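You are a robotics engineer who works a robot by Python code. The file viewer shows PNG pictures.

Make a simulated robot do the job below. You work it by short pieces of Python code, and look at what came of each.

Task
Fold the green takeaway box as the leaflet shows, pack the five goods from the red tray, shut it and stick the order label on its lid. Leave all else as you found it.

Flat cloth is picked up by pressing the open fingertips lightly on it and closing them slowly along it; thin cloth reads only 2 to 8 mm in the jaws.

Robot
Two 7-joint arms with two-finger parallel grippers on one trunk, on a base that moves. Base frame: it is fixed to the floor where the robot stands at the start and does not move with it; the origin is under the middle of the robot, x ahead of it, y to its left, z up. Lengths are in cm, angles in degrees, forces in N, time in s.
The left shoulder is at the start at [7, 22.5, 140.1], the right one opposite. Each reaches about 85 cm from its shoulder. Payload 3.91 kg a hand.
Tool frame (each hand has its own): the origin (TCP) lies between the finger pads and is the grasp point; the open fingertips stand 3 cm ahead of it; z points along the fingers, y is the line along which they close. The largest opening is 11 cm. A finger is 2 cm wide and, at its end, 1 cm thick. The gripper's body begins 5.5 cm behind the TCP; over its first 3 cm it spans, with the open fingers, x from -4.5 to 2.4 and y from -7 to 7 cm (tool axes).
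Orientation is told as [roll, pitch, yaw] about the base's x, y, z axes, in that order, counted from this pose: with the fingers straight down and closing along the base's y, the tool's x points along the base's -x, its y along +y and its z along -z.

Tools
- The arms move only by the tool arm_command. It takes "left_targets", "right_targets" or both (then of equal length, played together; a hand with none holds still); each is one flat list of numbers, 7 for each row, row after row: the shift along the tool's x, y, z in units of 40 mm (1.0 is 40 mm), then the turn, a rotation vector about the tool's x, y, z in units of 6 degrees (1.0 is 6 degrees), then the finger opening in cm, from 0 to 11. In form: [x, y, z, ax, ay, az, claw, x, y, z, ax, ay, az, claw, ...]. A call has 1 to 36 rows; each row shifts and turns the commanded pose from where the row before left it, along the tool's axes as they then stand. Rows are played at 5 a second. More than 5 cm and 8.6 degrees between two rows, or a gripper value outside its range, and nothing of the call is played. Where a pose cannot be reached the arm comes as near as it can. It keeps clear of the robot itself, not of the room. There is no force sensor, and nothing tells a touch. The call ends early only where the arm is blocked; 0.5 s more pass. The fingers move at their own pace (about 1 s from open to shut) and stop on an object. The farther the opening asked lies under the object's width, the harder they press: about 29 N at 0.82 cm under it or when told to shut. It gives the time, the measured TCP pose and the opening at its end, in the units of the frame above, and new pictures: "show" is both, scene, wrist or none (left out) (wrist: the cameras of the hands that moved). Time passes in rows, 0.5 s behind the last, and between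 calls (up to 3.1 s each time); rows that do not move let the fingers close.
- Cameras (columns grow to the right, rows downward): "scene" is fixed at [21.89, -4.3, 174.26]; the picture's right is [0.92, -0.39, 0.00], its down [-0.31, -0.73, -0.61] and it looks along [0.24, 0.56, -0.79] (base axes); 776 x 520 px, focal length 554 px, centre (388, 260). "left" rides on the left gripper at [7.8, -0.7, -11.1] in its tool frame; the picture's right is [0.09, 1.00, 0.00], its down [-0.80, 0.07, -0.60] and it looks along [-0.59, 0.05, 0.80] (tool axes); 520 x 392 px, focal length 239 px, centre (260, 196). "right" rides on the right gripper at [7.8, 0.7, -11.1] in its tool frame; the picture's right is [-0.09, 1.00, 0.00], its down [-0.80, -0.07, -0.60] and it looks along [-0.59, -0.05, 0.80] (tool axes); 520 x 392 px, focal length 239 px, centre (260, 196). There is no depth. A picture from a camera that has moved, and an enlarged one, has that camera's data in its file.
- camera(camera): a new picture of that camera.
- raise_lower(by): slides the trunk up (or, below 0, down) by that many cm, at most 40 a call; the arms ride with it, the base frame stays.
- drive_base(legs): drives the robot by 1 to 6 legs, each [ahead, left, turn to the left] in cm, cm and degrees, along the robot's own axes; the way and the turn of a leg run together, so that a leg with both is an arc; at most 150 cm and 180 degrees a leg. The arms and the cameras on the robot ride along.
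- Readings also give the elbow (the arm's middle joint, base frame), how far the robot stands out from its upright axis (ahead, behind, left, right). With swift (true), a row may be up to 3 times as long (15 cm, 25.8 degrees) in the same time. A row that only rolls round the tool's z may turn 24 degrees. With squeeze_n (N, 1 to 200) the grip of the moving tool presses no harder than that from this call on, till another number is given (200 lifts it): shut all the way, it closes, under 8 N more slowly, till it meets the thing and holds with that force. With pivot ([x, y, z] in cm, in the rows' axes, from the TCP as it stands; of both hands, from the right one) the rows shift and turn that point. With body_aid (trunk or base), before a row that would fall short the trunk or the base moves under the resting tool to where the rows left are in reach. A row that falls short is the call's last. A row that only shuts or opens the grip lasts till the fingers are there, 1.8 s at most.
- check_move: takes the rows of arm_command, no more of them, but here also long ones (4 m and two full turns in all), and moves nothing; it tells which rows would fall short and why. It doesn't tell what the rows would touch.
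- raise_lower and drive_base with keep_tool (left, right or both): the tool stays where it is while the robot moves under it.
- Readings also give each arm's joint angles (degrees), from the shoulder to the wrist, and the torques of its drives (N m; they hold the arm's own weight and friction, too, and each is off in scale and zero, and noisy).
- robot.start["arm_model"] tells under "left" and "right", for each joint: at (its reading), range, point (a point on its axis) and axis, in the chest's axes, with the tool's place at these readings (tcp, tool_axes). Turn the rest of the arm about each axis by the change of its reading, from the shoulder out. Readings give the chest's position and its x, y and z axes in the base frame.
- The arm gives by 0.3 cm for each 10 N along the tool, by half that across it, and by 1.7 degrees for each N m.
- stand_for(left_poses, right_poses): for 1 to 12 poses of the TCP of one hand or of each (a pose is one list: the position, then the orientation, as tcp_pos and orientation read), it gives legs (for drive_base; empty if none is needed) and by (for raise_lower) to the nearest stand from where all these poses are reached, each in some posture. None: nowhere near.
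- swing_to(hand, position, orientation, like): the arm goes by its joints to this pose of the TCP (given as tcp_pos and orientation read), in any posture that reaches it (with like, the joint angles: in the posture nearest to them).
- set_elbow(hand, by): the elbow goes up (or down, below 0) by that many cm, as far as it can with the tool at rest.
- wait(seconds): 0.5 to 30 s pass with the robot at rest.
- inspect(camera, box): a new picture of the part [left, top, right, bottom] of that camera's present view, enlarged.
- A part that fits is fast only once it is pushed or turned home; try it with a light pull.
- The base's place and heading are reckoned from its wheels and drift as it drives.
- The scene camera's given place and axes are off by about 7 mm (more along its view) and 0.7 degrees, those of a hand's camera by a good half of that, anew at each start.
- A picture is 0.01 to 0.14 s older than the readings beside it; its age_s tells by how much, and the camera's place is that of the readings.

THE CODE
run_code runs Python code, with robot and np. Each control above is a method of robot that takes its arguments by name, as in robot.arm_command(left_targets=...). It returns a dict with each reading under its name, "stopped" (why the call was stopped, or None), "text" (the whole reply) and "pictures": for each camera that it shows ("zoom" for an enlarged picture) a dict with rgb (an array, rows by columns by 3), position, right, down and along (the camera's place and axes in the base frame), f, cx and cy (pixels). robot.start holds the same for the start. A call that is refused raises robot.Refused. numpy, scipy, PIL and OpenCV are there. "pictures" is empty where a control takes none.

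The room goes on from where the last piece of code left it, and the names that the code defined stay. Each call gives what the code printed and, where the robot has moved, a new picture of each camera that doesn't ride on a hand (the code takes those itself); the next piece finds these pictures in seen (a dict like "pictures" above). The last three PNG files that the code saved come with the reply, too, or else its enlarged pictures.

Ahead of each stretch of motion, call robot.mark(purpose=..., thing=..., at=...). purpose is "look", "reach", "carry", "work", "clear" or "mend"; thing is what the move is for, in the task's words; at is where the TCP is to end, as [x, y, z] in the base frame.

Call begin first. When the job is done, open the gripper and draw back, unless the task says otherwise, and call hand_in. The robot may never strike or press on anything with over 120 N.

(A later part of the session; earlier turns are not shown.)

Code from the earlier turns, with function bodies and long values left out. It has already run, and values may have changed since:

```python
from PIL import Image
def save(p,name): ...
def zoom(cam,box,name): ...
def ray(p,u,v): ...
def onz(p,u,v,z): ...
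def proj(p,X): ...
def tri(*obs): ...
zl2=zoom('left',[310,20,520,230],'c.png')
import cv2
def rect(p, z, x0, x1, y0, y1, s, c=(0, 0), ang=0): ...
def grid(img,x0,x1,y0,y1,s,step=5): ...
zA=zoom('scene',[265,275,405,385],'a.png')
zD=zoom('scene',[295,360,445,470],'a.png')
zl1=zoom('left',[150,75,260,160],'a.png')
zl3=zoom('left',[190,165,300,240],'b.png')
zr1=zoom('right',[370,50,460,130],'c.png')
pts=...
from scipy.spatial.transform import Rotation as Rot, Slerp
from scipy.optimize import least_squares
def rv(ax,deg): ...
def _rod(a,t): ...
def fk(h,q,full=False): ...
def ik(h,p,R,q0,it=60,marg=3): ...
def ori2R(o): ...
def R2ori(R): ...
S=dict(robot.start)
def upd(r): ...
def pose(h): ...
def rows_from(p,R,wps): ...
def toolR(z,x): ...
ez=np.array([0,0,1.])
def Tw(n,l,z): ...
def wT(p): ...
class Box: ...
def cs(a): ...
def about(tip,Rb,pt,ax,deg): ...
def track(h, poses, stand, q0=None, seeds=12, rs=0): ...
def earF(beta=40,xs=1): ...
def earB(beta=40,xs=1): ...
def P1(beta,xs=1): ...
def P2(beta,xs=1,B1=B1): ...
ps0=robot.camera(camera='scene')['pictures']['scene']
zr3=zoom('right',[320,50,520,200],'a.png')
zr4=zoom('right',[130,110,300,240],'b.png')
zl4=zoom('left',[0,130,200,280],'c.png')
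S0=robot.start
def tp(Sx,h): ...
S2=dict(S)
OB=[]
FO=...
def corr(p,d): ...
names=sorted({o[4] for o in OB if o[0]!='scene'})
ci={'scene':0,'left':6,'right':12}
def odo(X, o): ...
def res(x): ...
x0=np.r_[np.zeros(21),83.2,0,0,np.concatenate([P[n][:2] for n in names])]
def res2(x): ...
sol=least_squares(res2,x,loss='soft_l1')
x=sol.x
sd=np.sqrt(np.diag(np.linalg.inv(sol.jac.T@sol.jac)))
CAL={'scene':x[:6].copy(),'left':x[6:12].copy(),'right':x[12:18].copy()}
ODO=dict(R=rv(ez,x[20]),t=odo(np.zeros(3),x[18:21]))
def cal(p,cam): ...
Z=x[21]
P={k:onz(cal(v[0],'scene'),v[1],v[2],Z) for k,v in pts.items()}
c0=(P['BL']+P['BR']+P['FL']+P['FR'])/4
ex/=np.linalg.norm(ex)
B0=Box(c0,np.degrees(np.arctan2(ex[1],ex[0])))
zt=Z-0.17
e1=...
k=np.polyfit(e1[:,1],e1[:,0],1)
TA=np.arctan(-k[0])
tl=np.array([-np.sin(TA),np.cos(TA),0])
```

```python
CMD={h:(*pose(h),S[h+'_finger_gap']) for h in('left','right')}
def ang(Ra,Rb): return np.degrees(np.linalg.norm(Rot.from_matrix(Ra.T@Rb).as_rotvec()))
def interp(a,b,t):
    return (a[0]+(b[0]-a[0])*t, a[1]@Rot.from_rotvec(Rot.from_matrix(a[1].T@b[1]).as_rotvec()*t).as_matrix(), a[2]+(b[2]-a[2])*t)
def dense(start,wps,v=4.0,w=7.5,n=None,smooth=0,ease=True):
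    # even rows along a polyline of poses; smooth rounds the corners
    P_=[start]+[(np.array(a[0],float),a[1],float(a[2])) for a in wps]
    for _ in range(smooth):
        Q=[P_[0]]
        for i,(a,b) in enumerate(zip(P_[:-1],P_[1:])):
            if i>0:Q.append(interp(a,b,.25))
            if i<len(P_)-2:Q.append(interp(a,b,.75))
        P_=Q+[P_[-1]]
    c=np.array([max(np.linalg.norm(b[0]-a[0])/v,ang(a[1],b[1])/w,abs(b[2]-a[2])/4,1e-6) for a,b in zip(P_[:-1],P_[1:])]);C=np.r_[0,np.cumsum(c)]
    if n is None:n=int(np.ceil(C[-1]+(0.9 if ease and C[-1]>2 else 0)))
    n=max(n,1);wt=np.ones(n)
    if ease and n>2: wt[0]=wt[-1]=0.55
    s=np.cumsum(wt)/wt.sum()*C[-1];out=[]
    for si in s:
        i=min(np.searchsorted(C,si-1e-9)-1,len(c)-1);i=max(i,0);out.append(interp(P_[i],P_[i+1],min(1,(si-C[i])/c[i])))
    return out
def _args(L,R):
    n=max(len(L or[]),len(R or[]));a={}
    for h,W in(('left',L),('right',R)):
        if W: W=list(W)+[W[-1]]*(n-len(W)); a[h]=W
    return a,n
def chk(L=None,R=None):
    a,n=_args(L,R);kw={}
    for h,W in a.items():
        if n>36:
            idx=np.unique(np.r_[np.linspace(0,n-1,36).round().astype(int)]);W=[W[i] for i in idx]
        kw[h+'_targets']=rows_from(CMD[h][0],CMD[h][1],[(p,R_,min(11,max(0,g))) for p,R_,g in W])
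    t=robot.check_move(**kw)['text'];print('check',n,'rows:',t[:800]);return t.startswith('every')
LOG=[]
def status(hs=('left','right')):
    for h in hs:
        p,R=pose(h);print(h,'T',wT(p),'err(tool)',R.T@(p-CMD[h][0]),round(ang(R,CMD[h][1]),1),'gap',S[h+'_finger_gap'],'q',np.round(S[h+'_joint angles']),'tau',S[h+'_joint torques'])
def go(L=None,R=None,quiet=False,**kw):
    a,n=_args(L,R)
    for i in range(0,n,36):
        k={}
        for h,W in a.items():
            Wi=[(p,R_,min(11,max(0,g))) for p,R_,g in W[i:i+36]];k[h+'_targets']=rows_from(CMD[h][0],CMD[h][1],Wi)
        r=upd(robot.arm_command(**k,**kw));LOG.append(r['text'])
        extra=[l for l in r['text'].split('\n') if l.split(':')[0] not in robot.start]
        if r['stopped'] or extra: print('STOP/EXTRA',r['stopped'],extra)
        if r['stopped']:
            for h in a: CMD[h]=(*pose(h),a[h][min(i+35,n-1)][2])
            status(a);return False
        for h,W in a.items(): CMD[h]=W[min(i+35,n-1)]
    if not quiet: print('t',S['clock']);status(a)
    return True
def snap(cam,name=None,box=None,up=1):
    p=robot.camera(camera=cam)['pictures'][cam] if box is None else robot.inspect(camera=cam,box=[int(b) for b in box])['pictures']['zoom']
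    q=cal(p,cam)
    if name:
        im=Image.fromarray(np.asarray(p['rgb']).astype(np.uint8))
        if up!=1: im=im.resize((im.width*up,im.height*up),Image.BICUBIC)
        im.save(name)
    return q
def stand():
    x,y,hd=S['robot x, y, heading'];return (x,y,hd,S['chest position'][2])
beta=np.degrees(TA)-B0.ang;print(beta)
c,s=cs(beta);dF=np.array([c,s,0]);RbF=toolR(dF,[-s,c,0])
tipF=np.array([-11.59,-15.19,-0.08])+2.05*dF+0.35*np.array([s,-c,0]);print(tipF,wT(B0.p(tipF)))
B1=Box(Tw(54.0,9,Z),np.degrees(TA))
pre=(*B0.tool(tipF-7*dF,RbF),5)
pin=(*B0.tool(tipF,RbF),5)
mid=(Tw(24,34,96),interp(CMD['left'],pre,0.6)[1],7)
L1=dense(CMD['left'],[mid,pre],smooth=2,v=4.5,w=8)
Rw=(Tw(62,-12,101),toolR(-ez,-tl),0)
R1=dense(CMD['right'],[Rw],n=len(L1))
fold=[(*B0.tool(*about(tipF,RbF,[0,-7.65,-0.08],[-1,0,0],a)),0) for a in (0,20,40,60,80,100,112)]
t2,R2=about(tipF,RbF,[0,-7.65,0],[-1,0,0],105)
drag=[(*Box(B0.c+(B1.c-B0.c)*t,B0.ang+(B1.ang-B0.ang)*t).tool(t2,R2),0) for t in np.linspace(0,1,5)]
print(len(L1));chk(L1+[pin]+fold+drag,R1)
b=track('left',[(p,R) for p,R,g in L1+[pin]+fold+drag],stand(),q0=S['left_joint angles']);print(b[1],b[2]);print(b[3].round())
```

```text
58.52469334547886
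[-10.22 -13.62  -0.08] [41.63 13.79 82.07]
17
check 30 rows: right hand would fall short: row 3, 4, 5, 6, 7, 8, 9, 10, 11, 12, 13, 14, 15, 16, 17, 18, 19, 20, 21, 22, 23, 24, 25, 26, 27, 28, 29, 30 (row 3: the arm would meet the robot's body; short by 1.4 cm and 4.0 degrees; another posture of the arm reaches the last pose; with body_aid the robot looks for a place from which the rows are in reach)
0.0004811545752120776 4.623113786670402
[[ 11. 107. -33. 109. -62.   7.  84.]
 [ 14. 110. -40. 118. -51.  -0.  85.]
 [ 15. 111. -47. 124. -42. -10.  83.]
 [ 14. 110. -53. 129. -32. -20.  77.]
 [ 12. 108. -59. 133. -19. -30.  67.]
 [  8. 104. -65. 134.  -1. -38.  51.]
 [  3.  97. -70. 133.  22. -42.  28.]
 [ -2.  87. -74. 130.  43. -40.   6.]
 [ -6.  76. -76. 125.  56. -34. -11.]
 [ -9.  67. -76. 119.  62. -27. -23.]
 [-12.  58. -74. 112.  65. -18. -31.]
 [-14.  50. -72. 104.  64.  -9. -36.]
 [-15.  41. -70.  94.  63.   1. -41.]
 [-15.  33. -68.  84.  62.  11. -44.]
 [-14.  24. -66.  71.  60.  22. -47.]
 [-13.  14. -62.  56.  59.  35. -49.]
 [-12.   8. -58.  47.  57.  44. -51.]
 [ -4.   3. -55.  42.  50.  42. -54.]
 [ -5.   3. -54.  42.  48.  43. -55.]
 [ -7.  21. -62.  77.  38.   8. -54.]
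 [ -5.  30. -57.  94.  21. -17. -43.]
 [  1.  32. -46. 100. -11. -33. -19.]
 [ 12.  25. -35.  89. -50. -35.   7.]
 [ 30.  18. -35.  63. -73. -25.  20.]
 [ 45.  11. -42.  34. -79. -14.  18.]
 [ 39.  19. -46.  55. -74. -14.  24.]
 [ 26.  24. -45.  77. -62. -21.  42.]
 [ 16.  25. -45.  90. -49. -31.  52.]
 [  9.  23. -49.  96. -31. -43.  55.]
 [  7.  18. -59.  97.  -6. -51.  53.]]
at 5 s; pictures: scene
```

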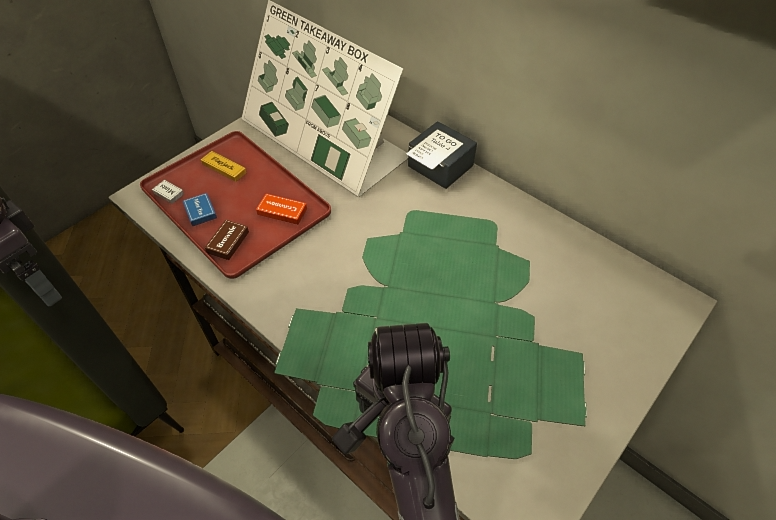

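```python
Rc=CMD['right'][1]
tilt=rv(tl,-15)
Rw=(Tw(63,-11,101),toolR(-ez,-tl),0)
R1=dense(CMD['right'],[(Tw(56,-5,103),tilt@Rc,6),(Tw(62,-10,102),tilt@rv(ez,55)@Rc,3),Rw],n=len(L1),smooth=1)
print(max(ang(a[1],b[1]) for a,b in zip(R1[:-1],R1[1:])))
ok=chk(L1+[pin]+fold+drag,R1)
```

```text
7.241054462469411
check 30 rows: right hand would fall short: row 8, 9, 10, 11, 12, 13, 14, 15, 16, 17, 18, 19, 20, 21, 22, 23, 24, 25, 26, 27, 28, 29, 30 (row 8: the arm would meet the robot's body; short by 1.0 cm and 7.0 degrees; another posture of the arm reaches the last pose; with body_aid the robot looks for a place from which the rows are in reach)
at 5 s; pictures: scene
```

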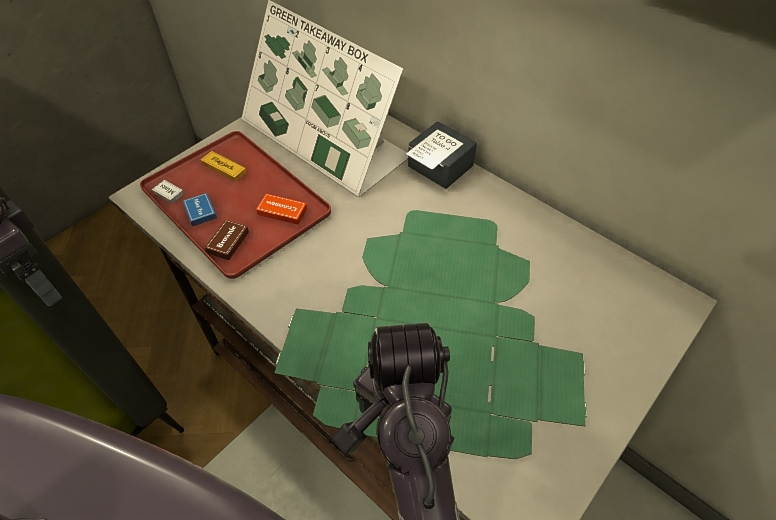

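```python
tilt=rv(tl,-30)
Rw=(Tw(66,-10,98),rv(tl,-10)@toolR(-ez,-tl),0)
R1=dense(CMD['right'],[(Tw(60,-4,99),tilt@Rc,6),(Tw(66,-9,99),tilt@rv(ez,55)@Rc,3),Rw],n=len(L1),smooth=1)
print(max(ang(a[1],b[1]) for a,b in zip(R1[:-1],R1[1:])))
b=track('right',[(p,R) for p,R,g in R1],stand(),q0=S['right_joint angles']);print(b[1],b[2]);print(b[3].round())
ok=chk(L1+[pin]+fold+drag,R1)
```

```text
7.78593534696402
0.0005707471775782036 3.3157921987023258
[[  -3.    9.  -32.  120.   10. -112.   42.]
 [  -2.   12.  -30.  118.    9. -106.   40.]
 [  -1.   14.  -28.  115.    9.  -99.   39.]
 [   0.   17.  -26.  112.    9.  -92.   38.]
 [   1.   19.  -24.  109.    7.  -86.   35.]
 [   2.   20.  -21.  105.    3.  -80.   29.]
 [   3.   21.  -18.  103.   -1.  -77.   24.]
 [   4.   21.  -16.  102.   -6.  -76.   19.]
 [   4.   21.  -14.  101.  -11.  -75.   15.]
 [   5.   22.  -13.   99.  -17.  -74.   11.]
 [   6.   20.   -9.   98.  -24.  -75.    6.]
 [   8.   19.   -6.   96.  -31.  -75.    1.]
 [  10.   18.   -3.   93.  -38.  -76.   -4.]
 [  12.   13.    3.   90.  -46.  -79.   -9.]
 [  15.   10.    7.   86.  -51.  -84.  -16.]
 [  18.    6.   11.   82.  -54.  -89.  -24.]
 [  19.    5.   13.   81.  -53.  -91.  -30.]]
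check 30 rows: every row is in reach
at 5 s; pictures: scene
```

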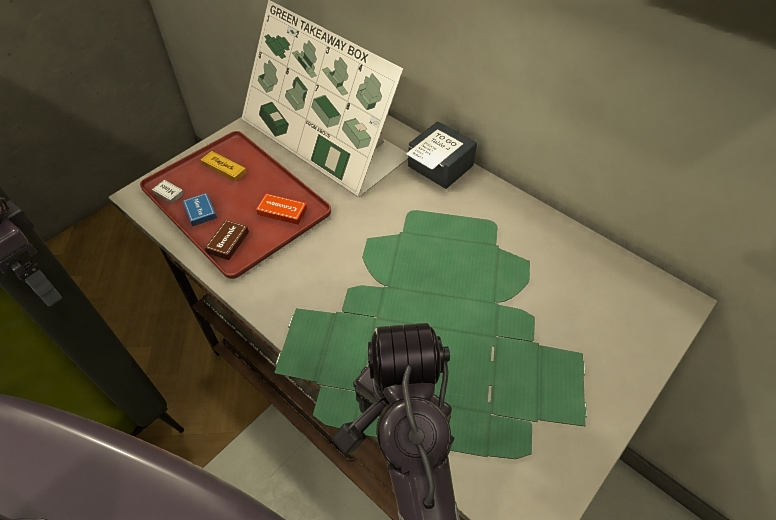

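```python
robot.mark(purpose='reach',thing='green takeaway box, front wall',at=list(map(float,pin[0])))
go(L1,R1)
pl3=snap('left','a.png',up=2);pr3=snap('right','b.png',up=2)
```

```text
STOP/EXTRA None ["left joints allow a turn about the tool's z of: [150.0, -310.0]", "right joints allow a turn about the tool's z of: [320.0, -170.0]"]
t 10.2
left T [31.59 13.95 82.11] err(tool) [ 0.16  0.04 -0.05] 0.1 gap 4.99 q [ -6.   7. -71.  40.  70.  35. -38.] tau [-0.09, -3.19, 0.22, 2.66, 1.46, 0.39, -0.05]
right T [ 65.8  -10.15  97.96] err(tool) [0.16 0.2  0.  ] 0.5 gap 0.01 q [ 21.   5.  15.  79. -63. -92. -22.] tau [19.94, 1.61, 0.14, 12.22, 0.28, 0.06, 0.08]
at 10 s; pictures: scene, a.png, b.png
```

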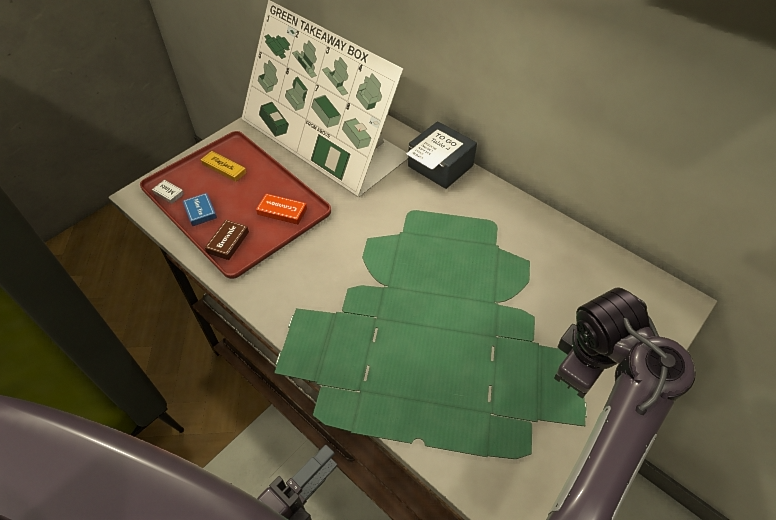

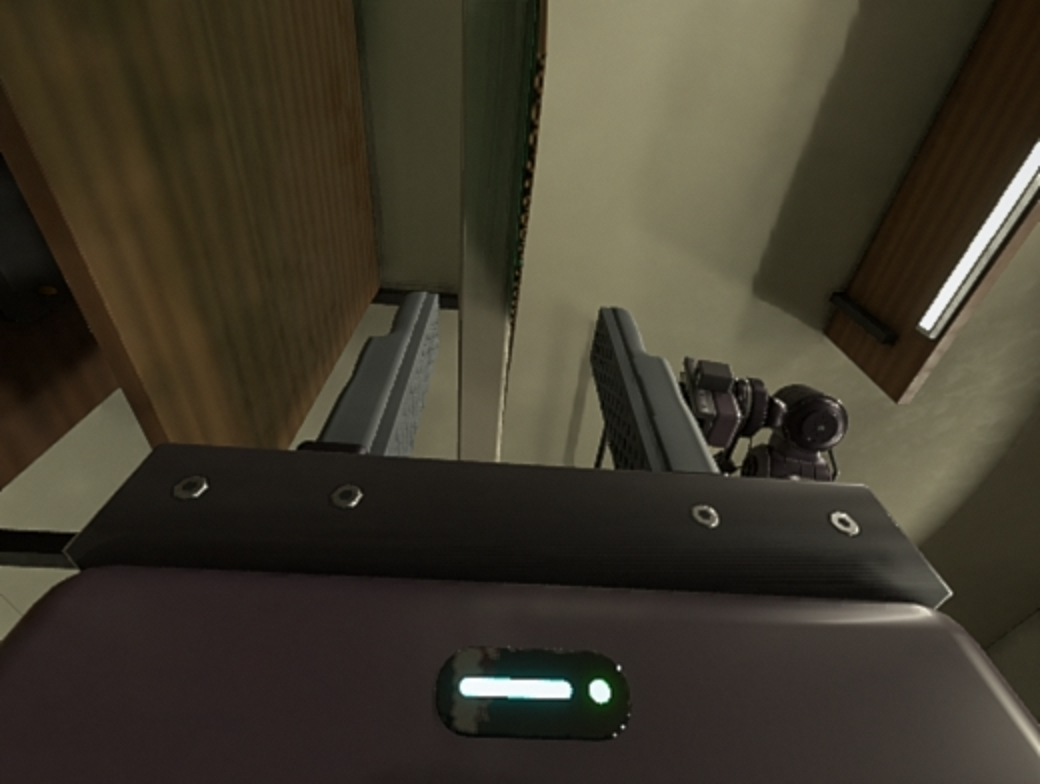

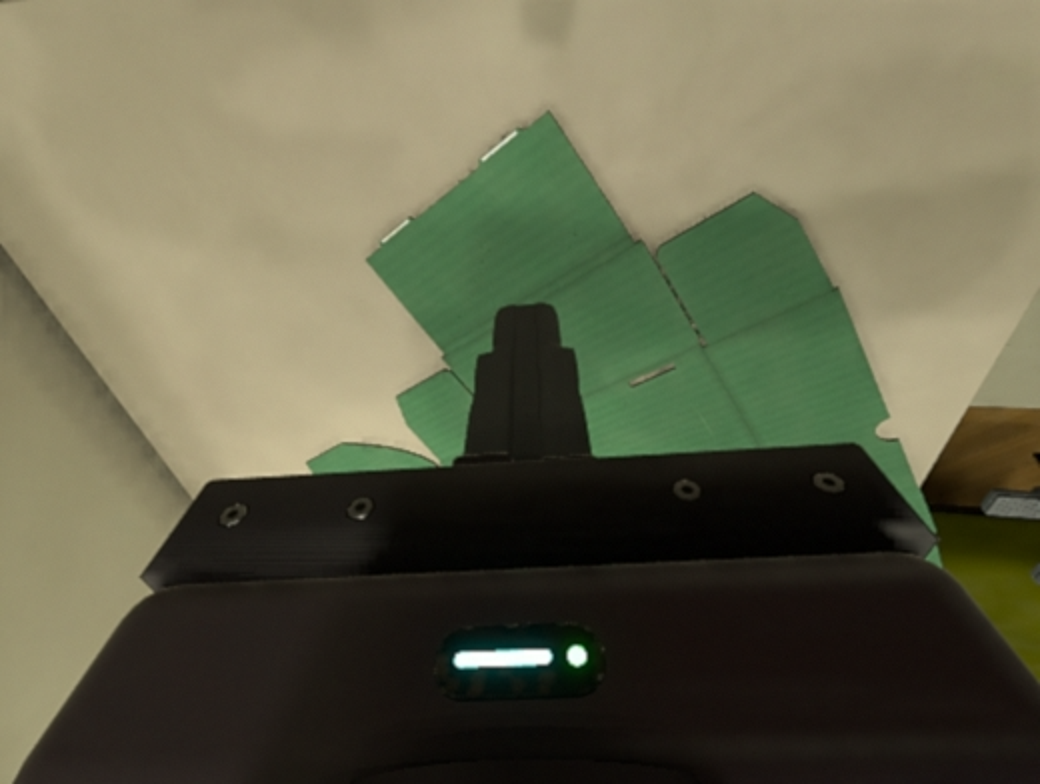

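```python
robot.start['x']=0
_known=set(robot.start)|{"left joints allow a turn about the tool's z of","right joints allow a turn about the tool's z of"}
for k in _known: robot.start.setdefault(k,None)
zl5=snap('left','a.png',[200,10,330,200],up=2)
zr5=snap('right','b.png',[170,40,450,240],up=2)
for zz in (81.6,82.0,82.4):
    print(zz,[ (proj(zl5,np.r_[B0.p(q)[:2],zz])*2).round() for q in [(-18.72,-13.45,0),(-16.22,-14.68,0),(-11.59,-15.19,0),(-1.18,-15.2,0)]])
pL,RL=pose('left')
print([ (proj(zl5,pL+RL@np.array(q))*2).round() for q in [(1,2.5,3),(-1,2.5,3),(1,-2.5,3),(-1,-2.5,3)]])
print([ (proj(zr5,B0.p(q))*2).round() for q in [(27.6,-6.95,0),(27.6,7.13,0),(18.6,-13.47,0),(11.55,-15.2,0),(1.04,-15.22,0)]])
```

```text
81.6 [array([510.,  84.]), array([494., 299.]), array([476., 509.]), array([458., 726.])]
82.0 [array([539.,  87.]), array([519., 301.]), array([496., 510.]), array([471., 727.])]
82.4 [array([568.,  90.]), array([545., 304.]), array([517., 512.]), array([485., 728.])]
[array([670., 599.]), array([647., 708.]), array([343., 573.]), array([344., 685.])]
[array([377.,  76.]), array([ 39., 353.]), array([762., 228.]), array([916., 402.]), array([1015.,  645.])]
at 10 s; pictures: a.png, b.png
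```

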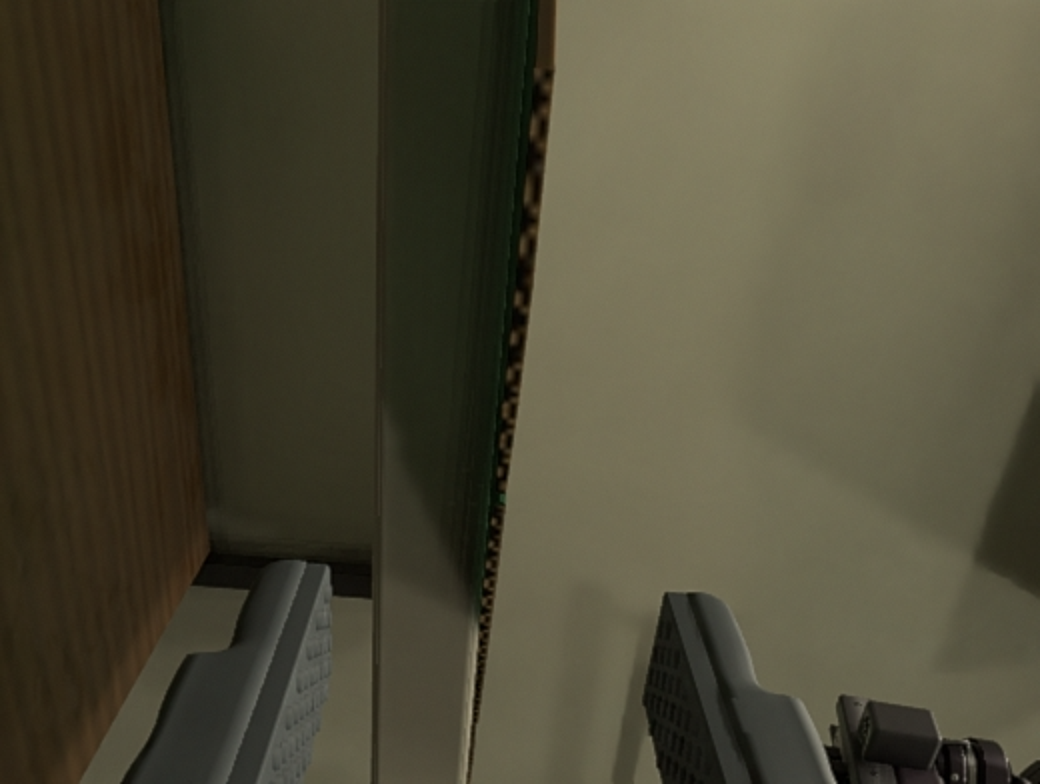

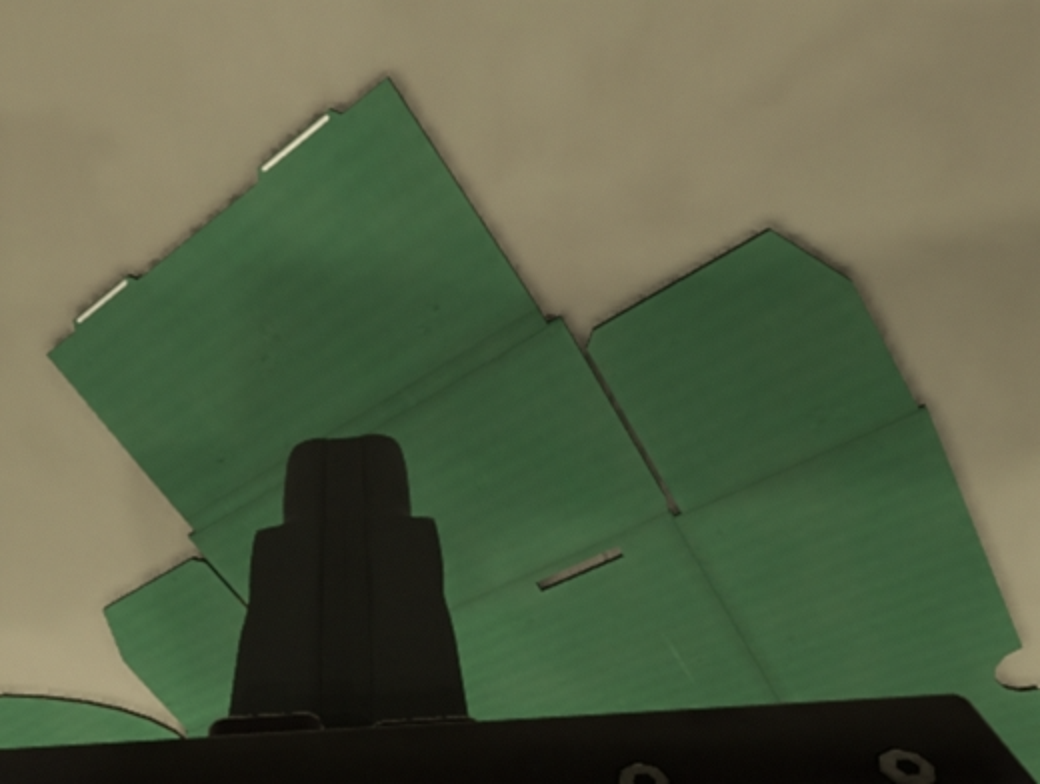

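```python
def raw(cam,box): return robot.inspect(camera=cam,box=box)['pictures']['zoom']
rl5=raw('left',[200,10,330,200]);rr5=raw('right',[170,40,450,240]);S3=dict(S)
for k,u,v in [('earFL1',554,68),('frontL',504,505)]: OB.append(('left',rl5,tp(S3,'left'),2,k,u/2,v/2))
for k,u,v in [('iR_f',389,78),('iR_b',48,354),('earFR2',768,230),('earFR1',595,329),('oR_f',561,318),('notchR',1021,646),('earBR1',105,609)]: OB.append(('right',rr5,tp(S3,'right'),3,k,u/2,v/2))
for X,u,v in [((1,2.5,3),668,593),((-1,2.5,3),643,703),((1,-2.5,3),329,566),((-1,-2.5,3),331,678)]: FO.append(('left',rl5,tp(S3,'left'),X,u/2,v/2))
FO.append(('right',rr5,tp(S3,'right'),(1,0,3),346/2,437/2))
names=sorted({o[4] for o in OB if o[0]!='scene'});NP=len(names)
keys=sorted({(o[0],o[3]) for o in OB if o[0]!='scene'})
def res3(x):
    r=[];z=x[21];PP={n:np.r_[x[25+2*i:27+2*i],z] for i,n in enumerate(names)};nz=x[25+2*NP:].reshape(-1,3)
    for c,p,T,ep,k,u,v in OB:
        if k not in PP:continue
        X=PP[k] if ep==0 else odo(PP[k],x[18:21])
        if c!='scene':X=X+nz[keys.index((c,ep))]
        r+=list((proj(corr(p,x[ci[c]:ci[c]+6]),X)-[u,v])/(p['f']*(0.0005 if c=='scene' else 0.002)))
    for c,p,T,X,u,v in FO:
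        X=np.array(X,float);X[0]*=1+x[22];X[2]+=x[23];X[1]+=np.sign(X[1])*x[24]
        r+=list((proj(corr(p,x[ci[c]:ci[c]+6]),T[0]+T[1]@X)-[u,v])/(p['f']*0.002))
    r+=list(x[:6]/[.4,.4,.7,.4,.4,.4])+list(x[6:18]/.25)+list(x[18:21]/[.2,.2,1.3])+[x[22]/.1,x[23]/.1,x[24]/.1]+list(nz.ravel()/0.07)
    return np.array(r)
x0=np.r_[x[:24],0,np.concatenate([P[n][:2] for n in names]),np.zeros(3*len(keys))]
sol=least_squares(res3,x0,loss='soft_l1');x=sol.x
sd=np.sqrt(np.diag(np.linalg.inv(sol.jac.T@sol.jac)))
print(x[:6],x[6:12],x[12:18],'odo',x[18:21],'z',x[21],sd[21],x[22:25]);print(keys,x[25+2*NP:].reshape(-1,3));print(np.abs(sol.fun).max(),np.sqrt((sol.fun**2).mean()))
CAL={'scene':x[:6].copy(),'left':x[6:12].copy(),'right':x[12:18].copy()}
ODO=dict(R=rv(ez,x[20]),t=odo(np.zeros(3),x[18:21]));Z=x[21]
P={k:onz(cal(v[0],'scene'),v[1],v[2],Z) for k,v in pts.items()}
c0=(P['BL']+P['BR']+P['FL']+P['FR'])/4
ex=(P['iR_b']+P['iR_f']-P['iL_b']-P['iL_f']);ex/=np.linalg.norm(ex)
B0n=Box(c0,np.degrees(np.arctan2(ex[1],ex[0])));print(B0n.c,B0n.ang,B0n.inv(P['iL_b']),B0n.inv(P['iR_b']),B0n.inv(P['frontL']),wT(P['frontL']))
e1=np.array([onz(cal(zA,'scene'),0,238,Z-.3),onz(cal(zA,'scene'),133,358,Z-.3),onz(cal(zD,'scene'),440,378,Z-.3),onz(cal(zD,'scene'),615,520,Z-.3),onz(cal(zr4,'right'),1039/2,14/2,Z-.3)])
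print(np.array([wT(e) for e in e1]).T)
snap('scene','a.png',[250,390,400,520])
```

```text
[ 0.33 -0.02 -0.34 -0.23  0.    0.17] [ 0.14 -0.11  0.36  0.13  0.01  0.07] [-0.01  0.13 -0.09  0.02 -0.13 -0.26] odo [-0.16  0.1  -1.32] z 82.24366681312321 0.07430388849572016 [-0.04  0.03  0.08]
[('left', 0), ('left', 1), ('left', 2), ('right', 0), ('right', 1), ('right', 3)] [[-0.01 -0.03  0.01]
 [ 0.02  0.03  0.  ]
 [-0.05  0.09  0.  ]
 [ 0.03  0.01  0.01]
 [ 0.03 -0.03 -0.01]
 [-0.02 -0.05 -0.02]]
7.7281560503247935 1.040120092861868
[48.55 34.71 82.24] -35.01576425099875 [-27.71   7.16   0.  ] [27.58  7.12  0.  ] [-11.57 -15.19   0.  ] [39.43 14.21 82.24]
[[42.1  42.01 41.87 42.19 41.87]
 [43.13 34.91  9.6   1.76  8.53]
 [81.94 81.94 81.94 81.94 81.94]]
at 10 s; pictures: a.png
```

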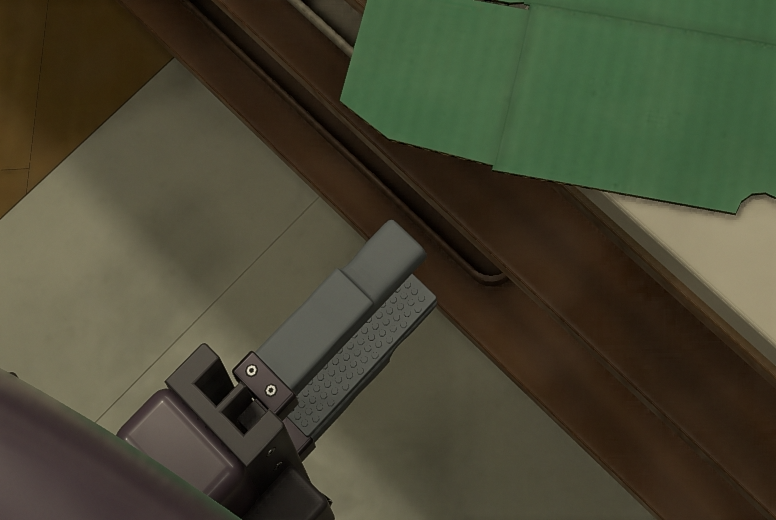

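```python
ZM=82.10; ZT=81.95
B0=Box([B0n.c[0],B0n.c[1],ZM],B0n.ang)
beta=np.degrees(TA)-B0.ang;c,s=cs(beta);dF=np.array([c,s,0]);RbF=toolR(dF,[-s,c,0])
tipF=np.array([-11.57,-15.19,0])+2.12*dF+0.2*np.array([s,-c,0]);print(wT(B0.p(tipF)))
pin=(*B0.tool(tipF,RbF),2.5)
robot.mark(purpose='reach',thing='green takeaway box, front wall',at=list(map(float,pin[0])))
go(dense(CMD['left'],[pin],v=2.5)+[(pin[0],pin[1],0)])
snap('left','a.png',[170,60,350,240],up=2);snap('scene','b.png',[280,370,430,500])
```

```text
[41.56 14.01 82.1 ]
t 12.0
left T [38.73 13.89 82.13] err(tool) [-0.12  0.03  0.17] 0.2 gap 0.25 q [  0.   2. -69.  34.  64.  34. -40.] tau [1.82, -4.79, 0.84, 2.31, 0.94, 0.27, -0.05]
at 12 s; pictures: scene, a.png, b.png
```

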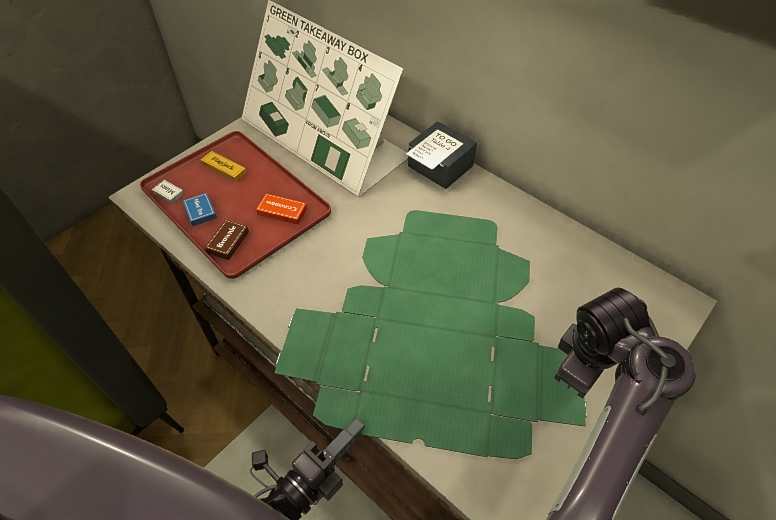

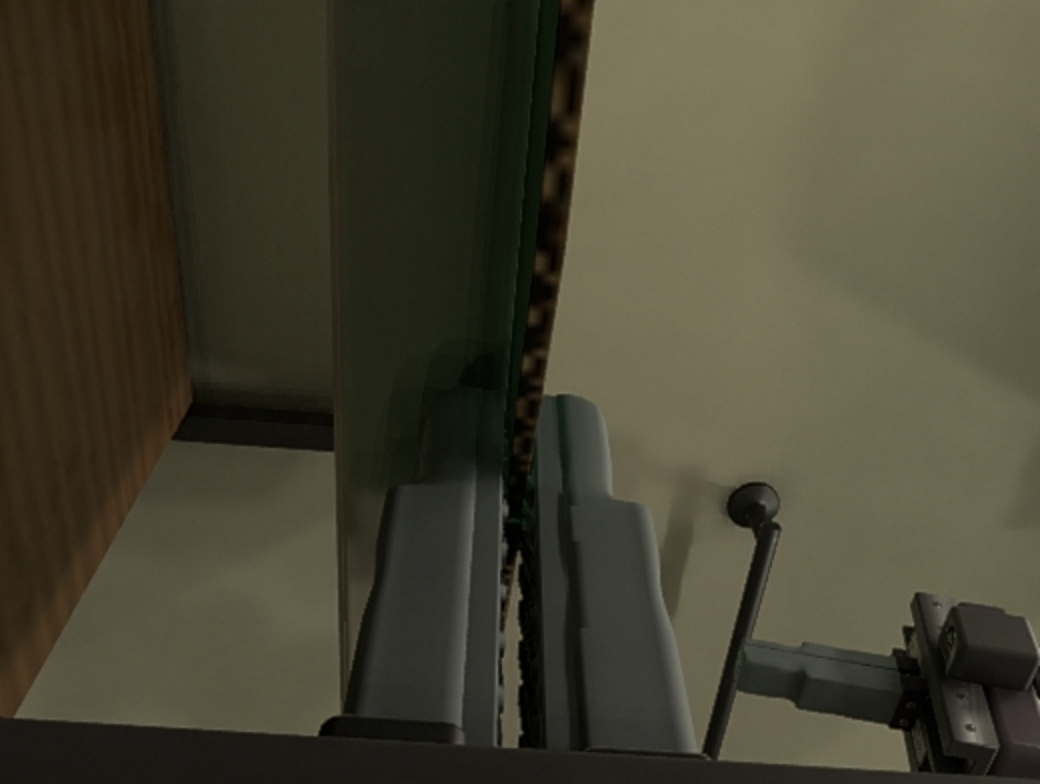

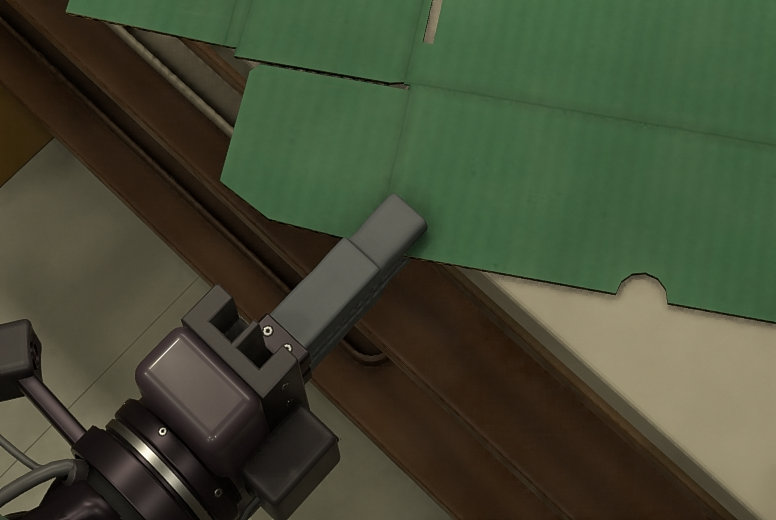

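```python
def foldF(B,a,lift=0.15):
    t,Rb=about(tipF,RbF,[0,-7.65,0],[-1,0,0],a);return (*B.tool(t+ez*lift*min(1,a/60),Rb),0)
W=[foldF(B0,a) for a in [3,8,15,22,29,36,43,50,57,64,71,78,85,92,98,103,107,110]]
robot.mark(purpose='work',thing='green takeaway box, front wall',at=list(map(float,W[-1][0])))
if chk(W): go(W)
snap('left','a.png',up=2);snap('right','b.png',up=2)
```

```text
check 18 rows: every row is in reach
t 16.0
left T [48.35 20.02 90.25] err(tool) [-0.03  0.17 -0.19] 0.2 gap 0.25 q [ 44.  16. -49.  46. -77.  -9.  24.] tau [10.39, 2.0, 5.19, 3.11, -0.53, -0.02, 0.11]
at 16 s; pictures: scene, a.png, b.png
```

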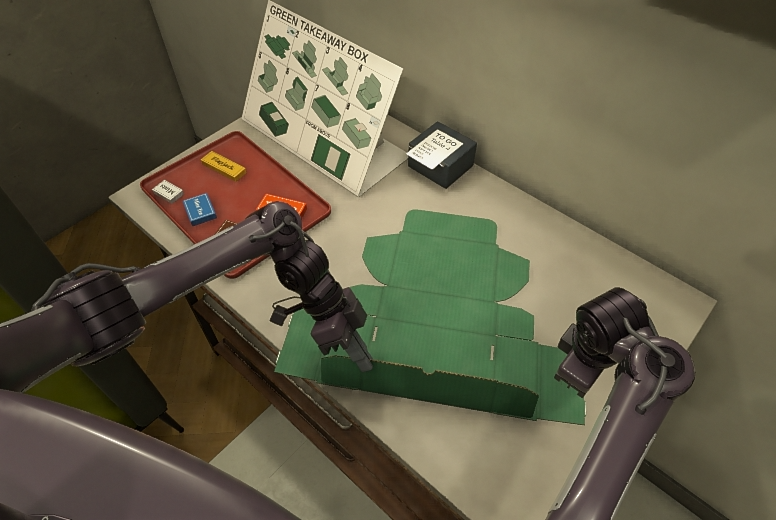

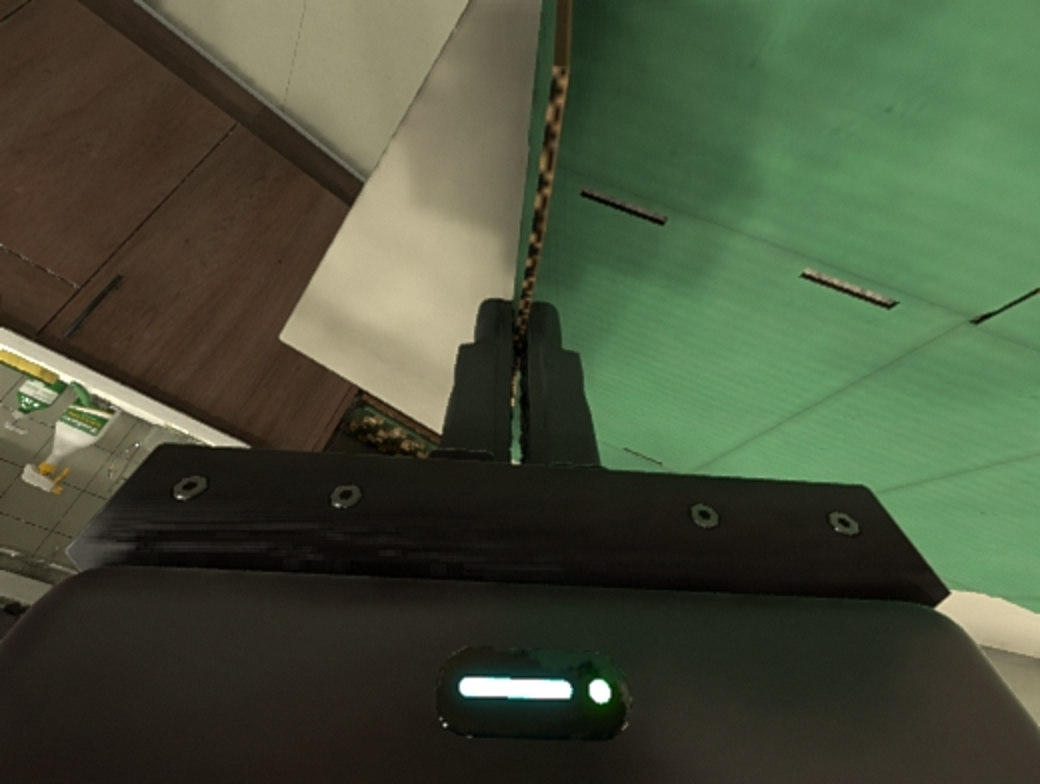

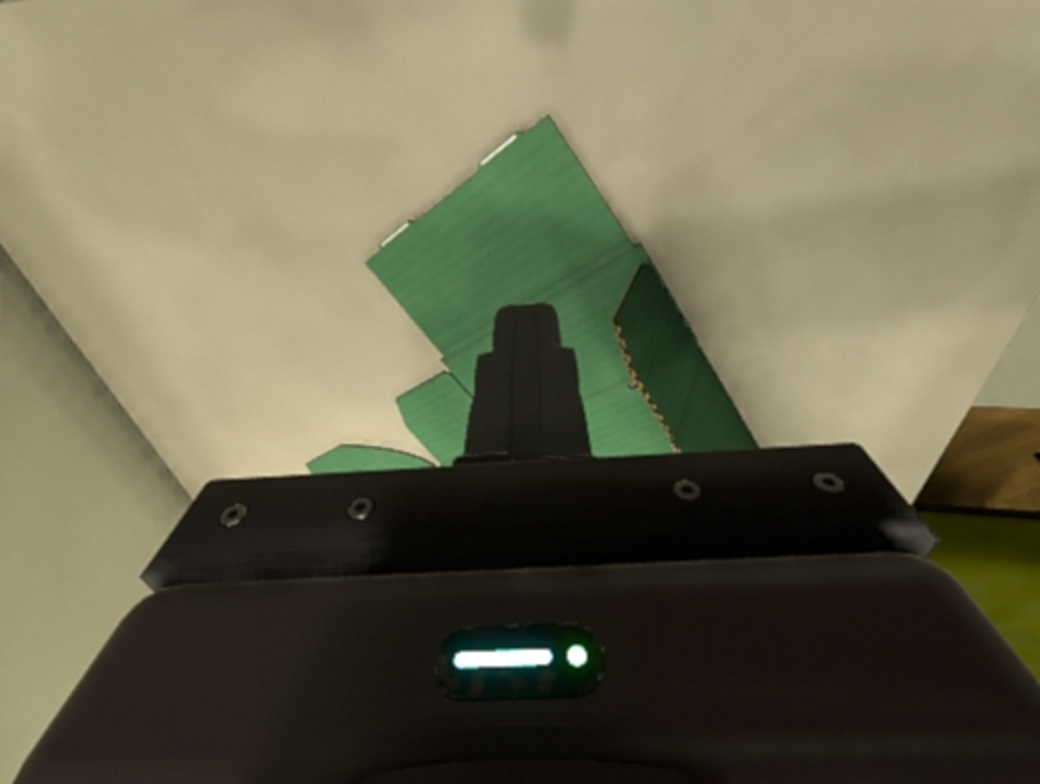

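```python
B1=Box(Tw(53.9,9,ZM),np.degrees(TA))
ts=np.array([.02,.08,.17,.27,.38,.49,.6,.71,.82,.91,.97,1])
W=[foldF(Box(B0.c+(B1.c-B0.c)*t,B0.ang+(B1.ang-B0.ang)*t),110) for t in ts]
robot.mark(purpose='carry',thing='green takeaway box',at=list(map(float,W[-1][0])))
if chk(W): go(W)
snap('left','a.png',up=2);snap('right','b.png',up=2)
```

```text
check 12 rows: every row is in reach
t 18.8
left T [41.99  4.25 90.28] err(tool) [-0.03 -0.02 -0.15] 0.4 gap 0.25 q [  3.  18. -52.  98. -13. -47.  55.] tau [3.39, -2.49, 2.47, 5.22, 0.27, 0.17, 0.08]
at 19 s; pictures: scene, a.png, b.png
```

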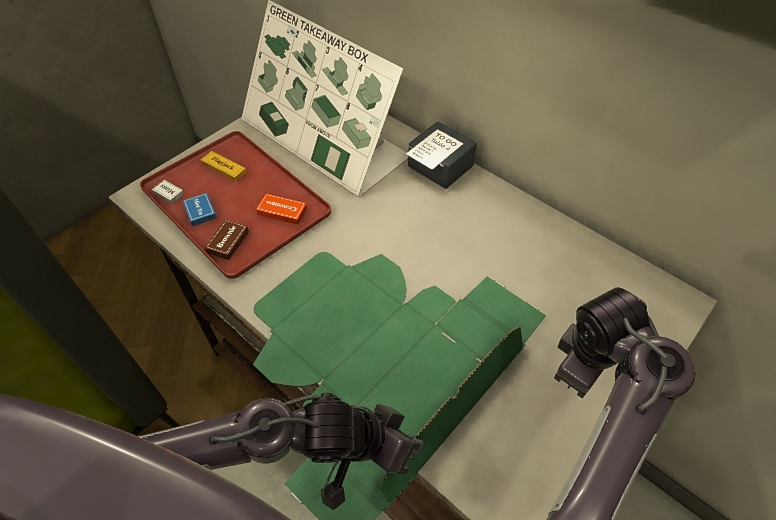

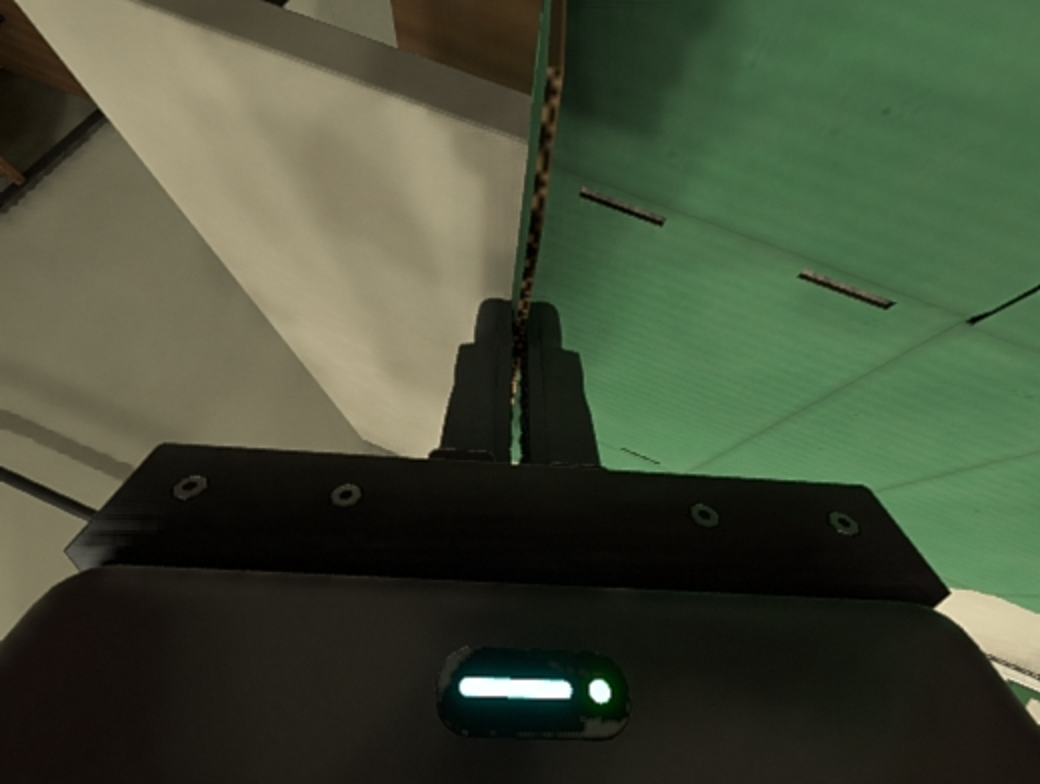

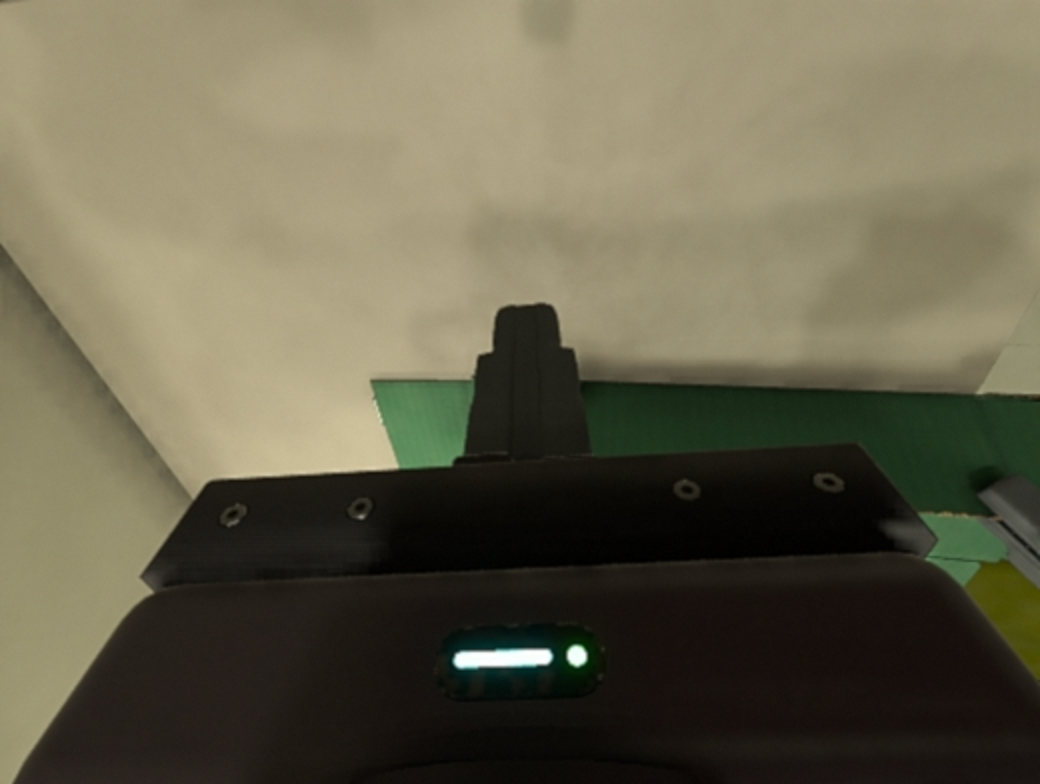

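```python
W=[foldF(B1,a,0.05) for a in (106,99,93,91)]
W+=[(W[-1][0],W[-1][1],5)]
robot.mark(purpose='clear',thing='green takeaway box, front wall',at=list(map(float,W[-1][0])))
go(W)
# wire model of the blank
def model(aF=0,aB=0,lid=0,tuck=0,wL=0,wR=0,eFL=0,eFR=0,eBL=0,eBR=0,sL=0,sR=0,pL=0,pR=0,iL=0,iR=0):
    def H(pt,ax,a):
        T=np.eye(4);Q=rv(ax,a);T[:3,:3]=Q;T[:3,3]=np.array(pt)-Q@np.array(pt);return T
    def A(T,pl): return np.array([T[:3,:3]@np.array([u,v,0.])+T[:3,3] for u,v in pl])
    M={};I=np.eye(4)
    M['base']=A(I,[(-11.7,-7.65),(11.7,-7.65),(11.7,7.65),(-11.7,7.65)])
    TF=H([0,-7.65,0],[-1,0,0],aF);TB=H([0,7.65,0],[1,0,0],aB)
    M['front']=A(TF,[(-11.55,-7.65),(11.55,-7.65),(11.55,-15.21),(1.1,-15.21),(0,-14.18),(-1.1,-15.21),(-11.55,-15.21)])
    M['back']=A(TB,[(-11.55,7.65),(11.55,7.65),(11.55,15.33),(-11.55,15.33)])
    TL=TB@H([0,15.33,0],[1,0,0],lid);M['lid']=A(TL,[(-10.73,15.33),(10.73,15.33),(10.73,30.28),(-10.73,30.28)])
    M['tuck']=A(TL@H([0,30.28,0],[1,0,0],tuck),[(-10.2,30.28),(10.2,30.28),(10.2,35.4),(9.7,36.8),(8.4,37.3),(-8.4,37.3),(-9.7,36.8),(-10.2,35.4)])
    for sg,nm,w,eF,eB,s_,p_,i_ in((-1,'L',wL,eFL,eBL,sL,pL,iL),(1,'R',wR,eFR,eBR,sR,pR,iR)):
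        m=lambda pl:[(sg*u,v) for u,v in pl];ax=[0,-sg,0]
        M['wing'+nm]=A(TL@H([sg*10.73,0,0],ax,w),m([(10.73,15.62),(12.2,15.9),(13.7,16.9),(15.6,19.0),(17.43,21.87),(17.43,27.27),(10.73,29.64)]))
        ear=[(11.55,7.95),(18.35,7.95),(18.68,8.3),(18.68,13.5),(16.18,14.78),(11.55,15.1)]
        M['earB'+nm]=A(TB@H([sg*11.55,0,0],ax,eB),m(ear));M['earF'+nm]=A(TF@H([sg*11.55,0,0],ax,eF),m([(u,-v) for u,v in ear]))
        T=H([sg*11.7,0,0],ax,s_);M['outer'+nm]=A(T,m([(11.7,-7.73),(19.55,-7.73),(19.55,7.73),(11.7,7.73)]))
        T=T@H([sg*19.55,0,0],ax,p_);M['spine'+nm]=A(T,m([(19.55,-7.35),(20.25,-7.35),(20.25,7.35),(19.55,7.35)]))
        T=T@H([sg*20.25,0,0],ax,i_);M['inner'+nm]=A(T,m([(20.25,-7.35),(27.62,-7.05),(27.62,-5.5),(27.92,-5.35),(27.92,-2.7),(27.62,-2.5),(27.62,2.5),(27.92,2.7),(27.92,5.35),(27.62,5.5),(27.62,7.05),(20.25,7.35)]))
        for j,(a,b) in enumerate(((2.43,5.62),(-5.62,-2.43))): M[f'slot{nm}{j}']=A(I,m([(10.95,a),(11.37,a),(11.37,b),(10.95,b)]))
    return M
def overlay(p,B,M,name,up=2,only=None,col=(255,0,255),gamma=0.8):
    im=np.asarray(p['rgb']).astype(float);im=(255*(im/255)**gamma).astype(np.uint8)
    im=cv2.resize(im,None,fx=up,fy=up,interpolation=cv2.INTER_CUBIC)
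    for k,pl_ in M.items():
        if only and not any(k.startswith(o) for o in only):continue
        X=np.array([B.p(q) for q in pl_])
        for a,b in zip(X,np.roll(X,-1,0)):
            s_=np.linspace(a,b,12);d=(s_-p['position'])@p['along'];s_=s_[d>1.5]
            if len(s_)>1: cv2.polylines(im,[np.clip((proj(p,s_)*up-0.5)*4,-3e4,3e4).round().astype(np.int32)],False,col,1,cv2.LINE_AA,2)
    Image.fromarray(im).save(name)
pl6=snap('left');pr6=snap('right');zs6=snap('scene',None,[240,240,560,520])
M=model(aF=90)
overlay(pl6,B1,M,'a.png');overlay(pr6,B1,M,'b.png');overlay(zs6,B1,M,'c.png')
```

```text
t 20.6
left T [42.07  1.31 90.58] err(tool) [-0.04 -0.19 -0.02] 0.4 gap 5.02 q [ 17.  14. -78.  93.  16. -65.  44.] tau [4.96, -7.17, 4.98, 5.82, 0.36, 0.24, -0.03]
at 21 s; pictures: scene, a.png, b.png, c.png
```

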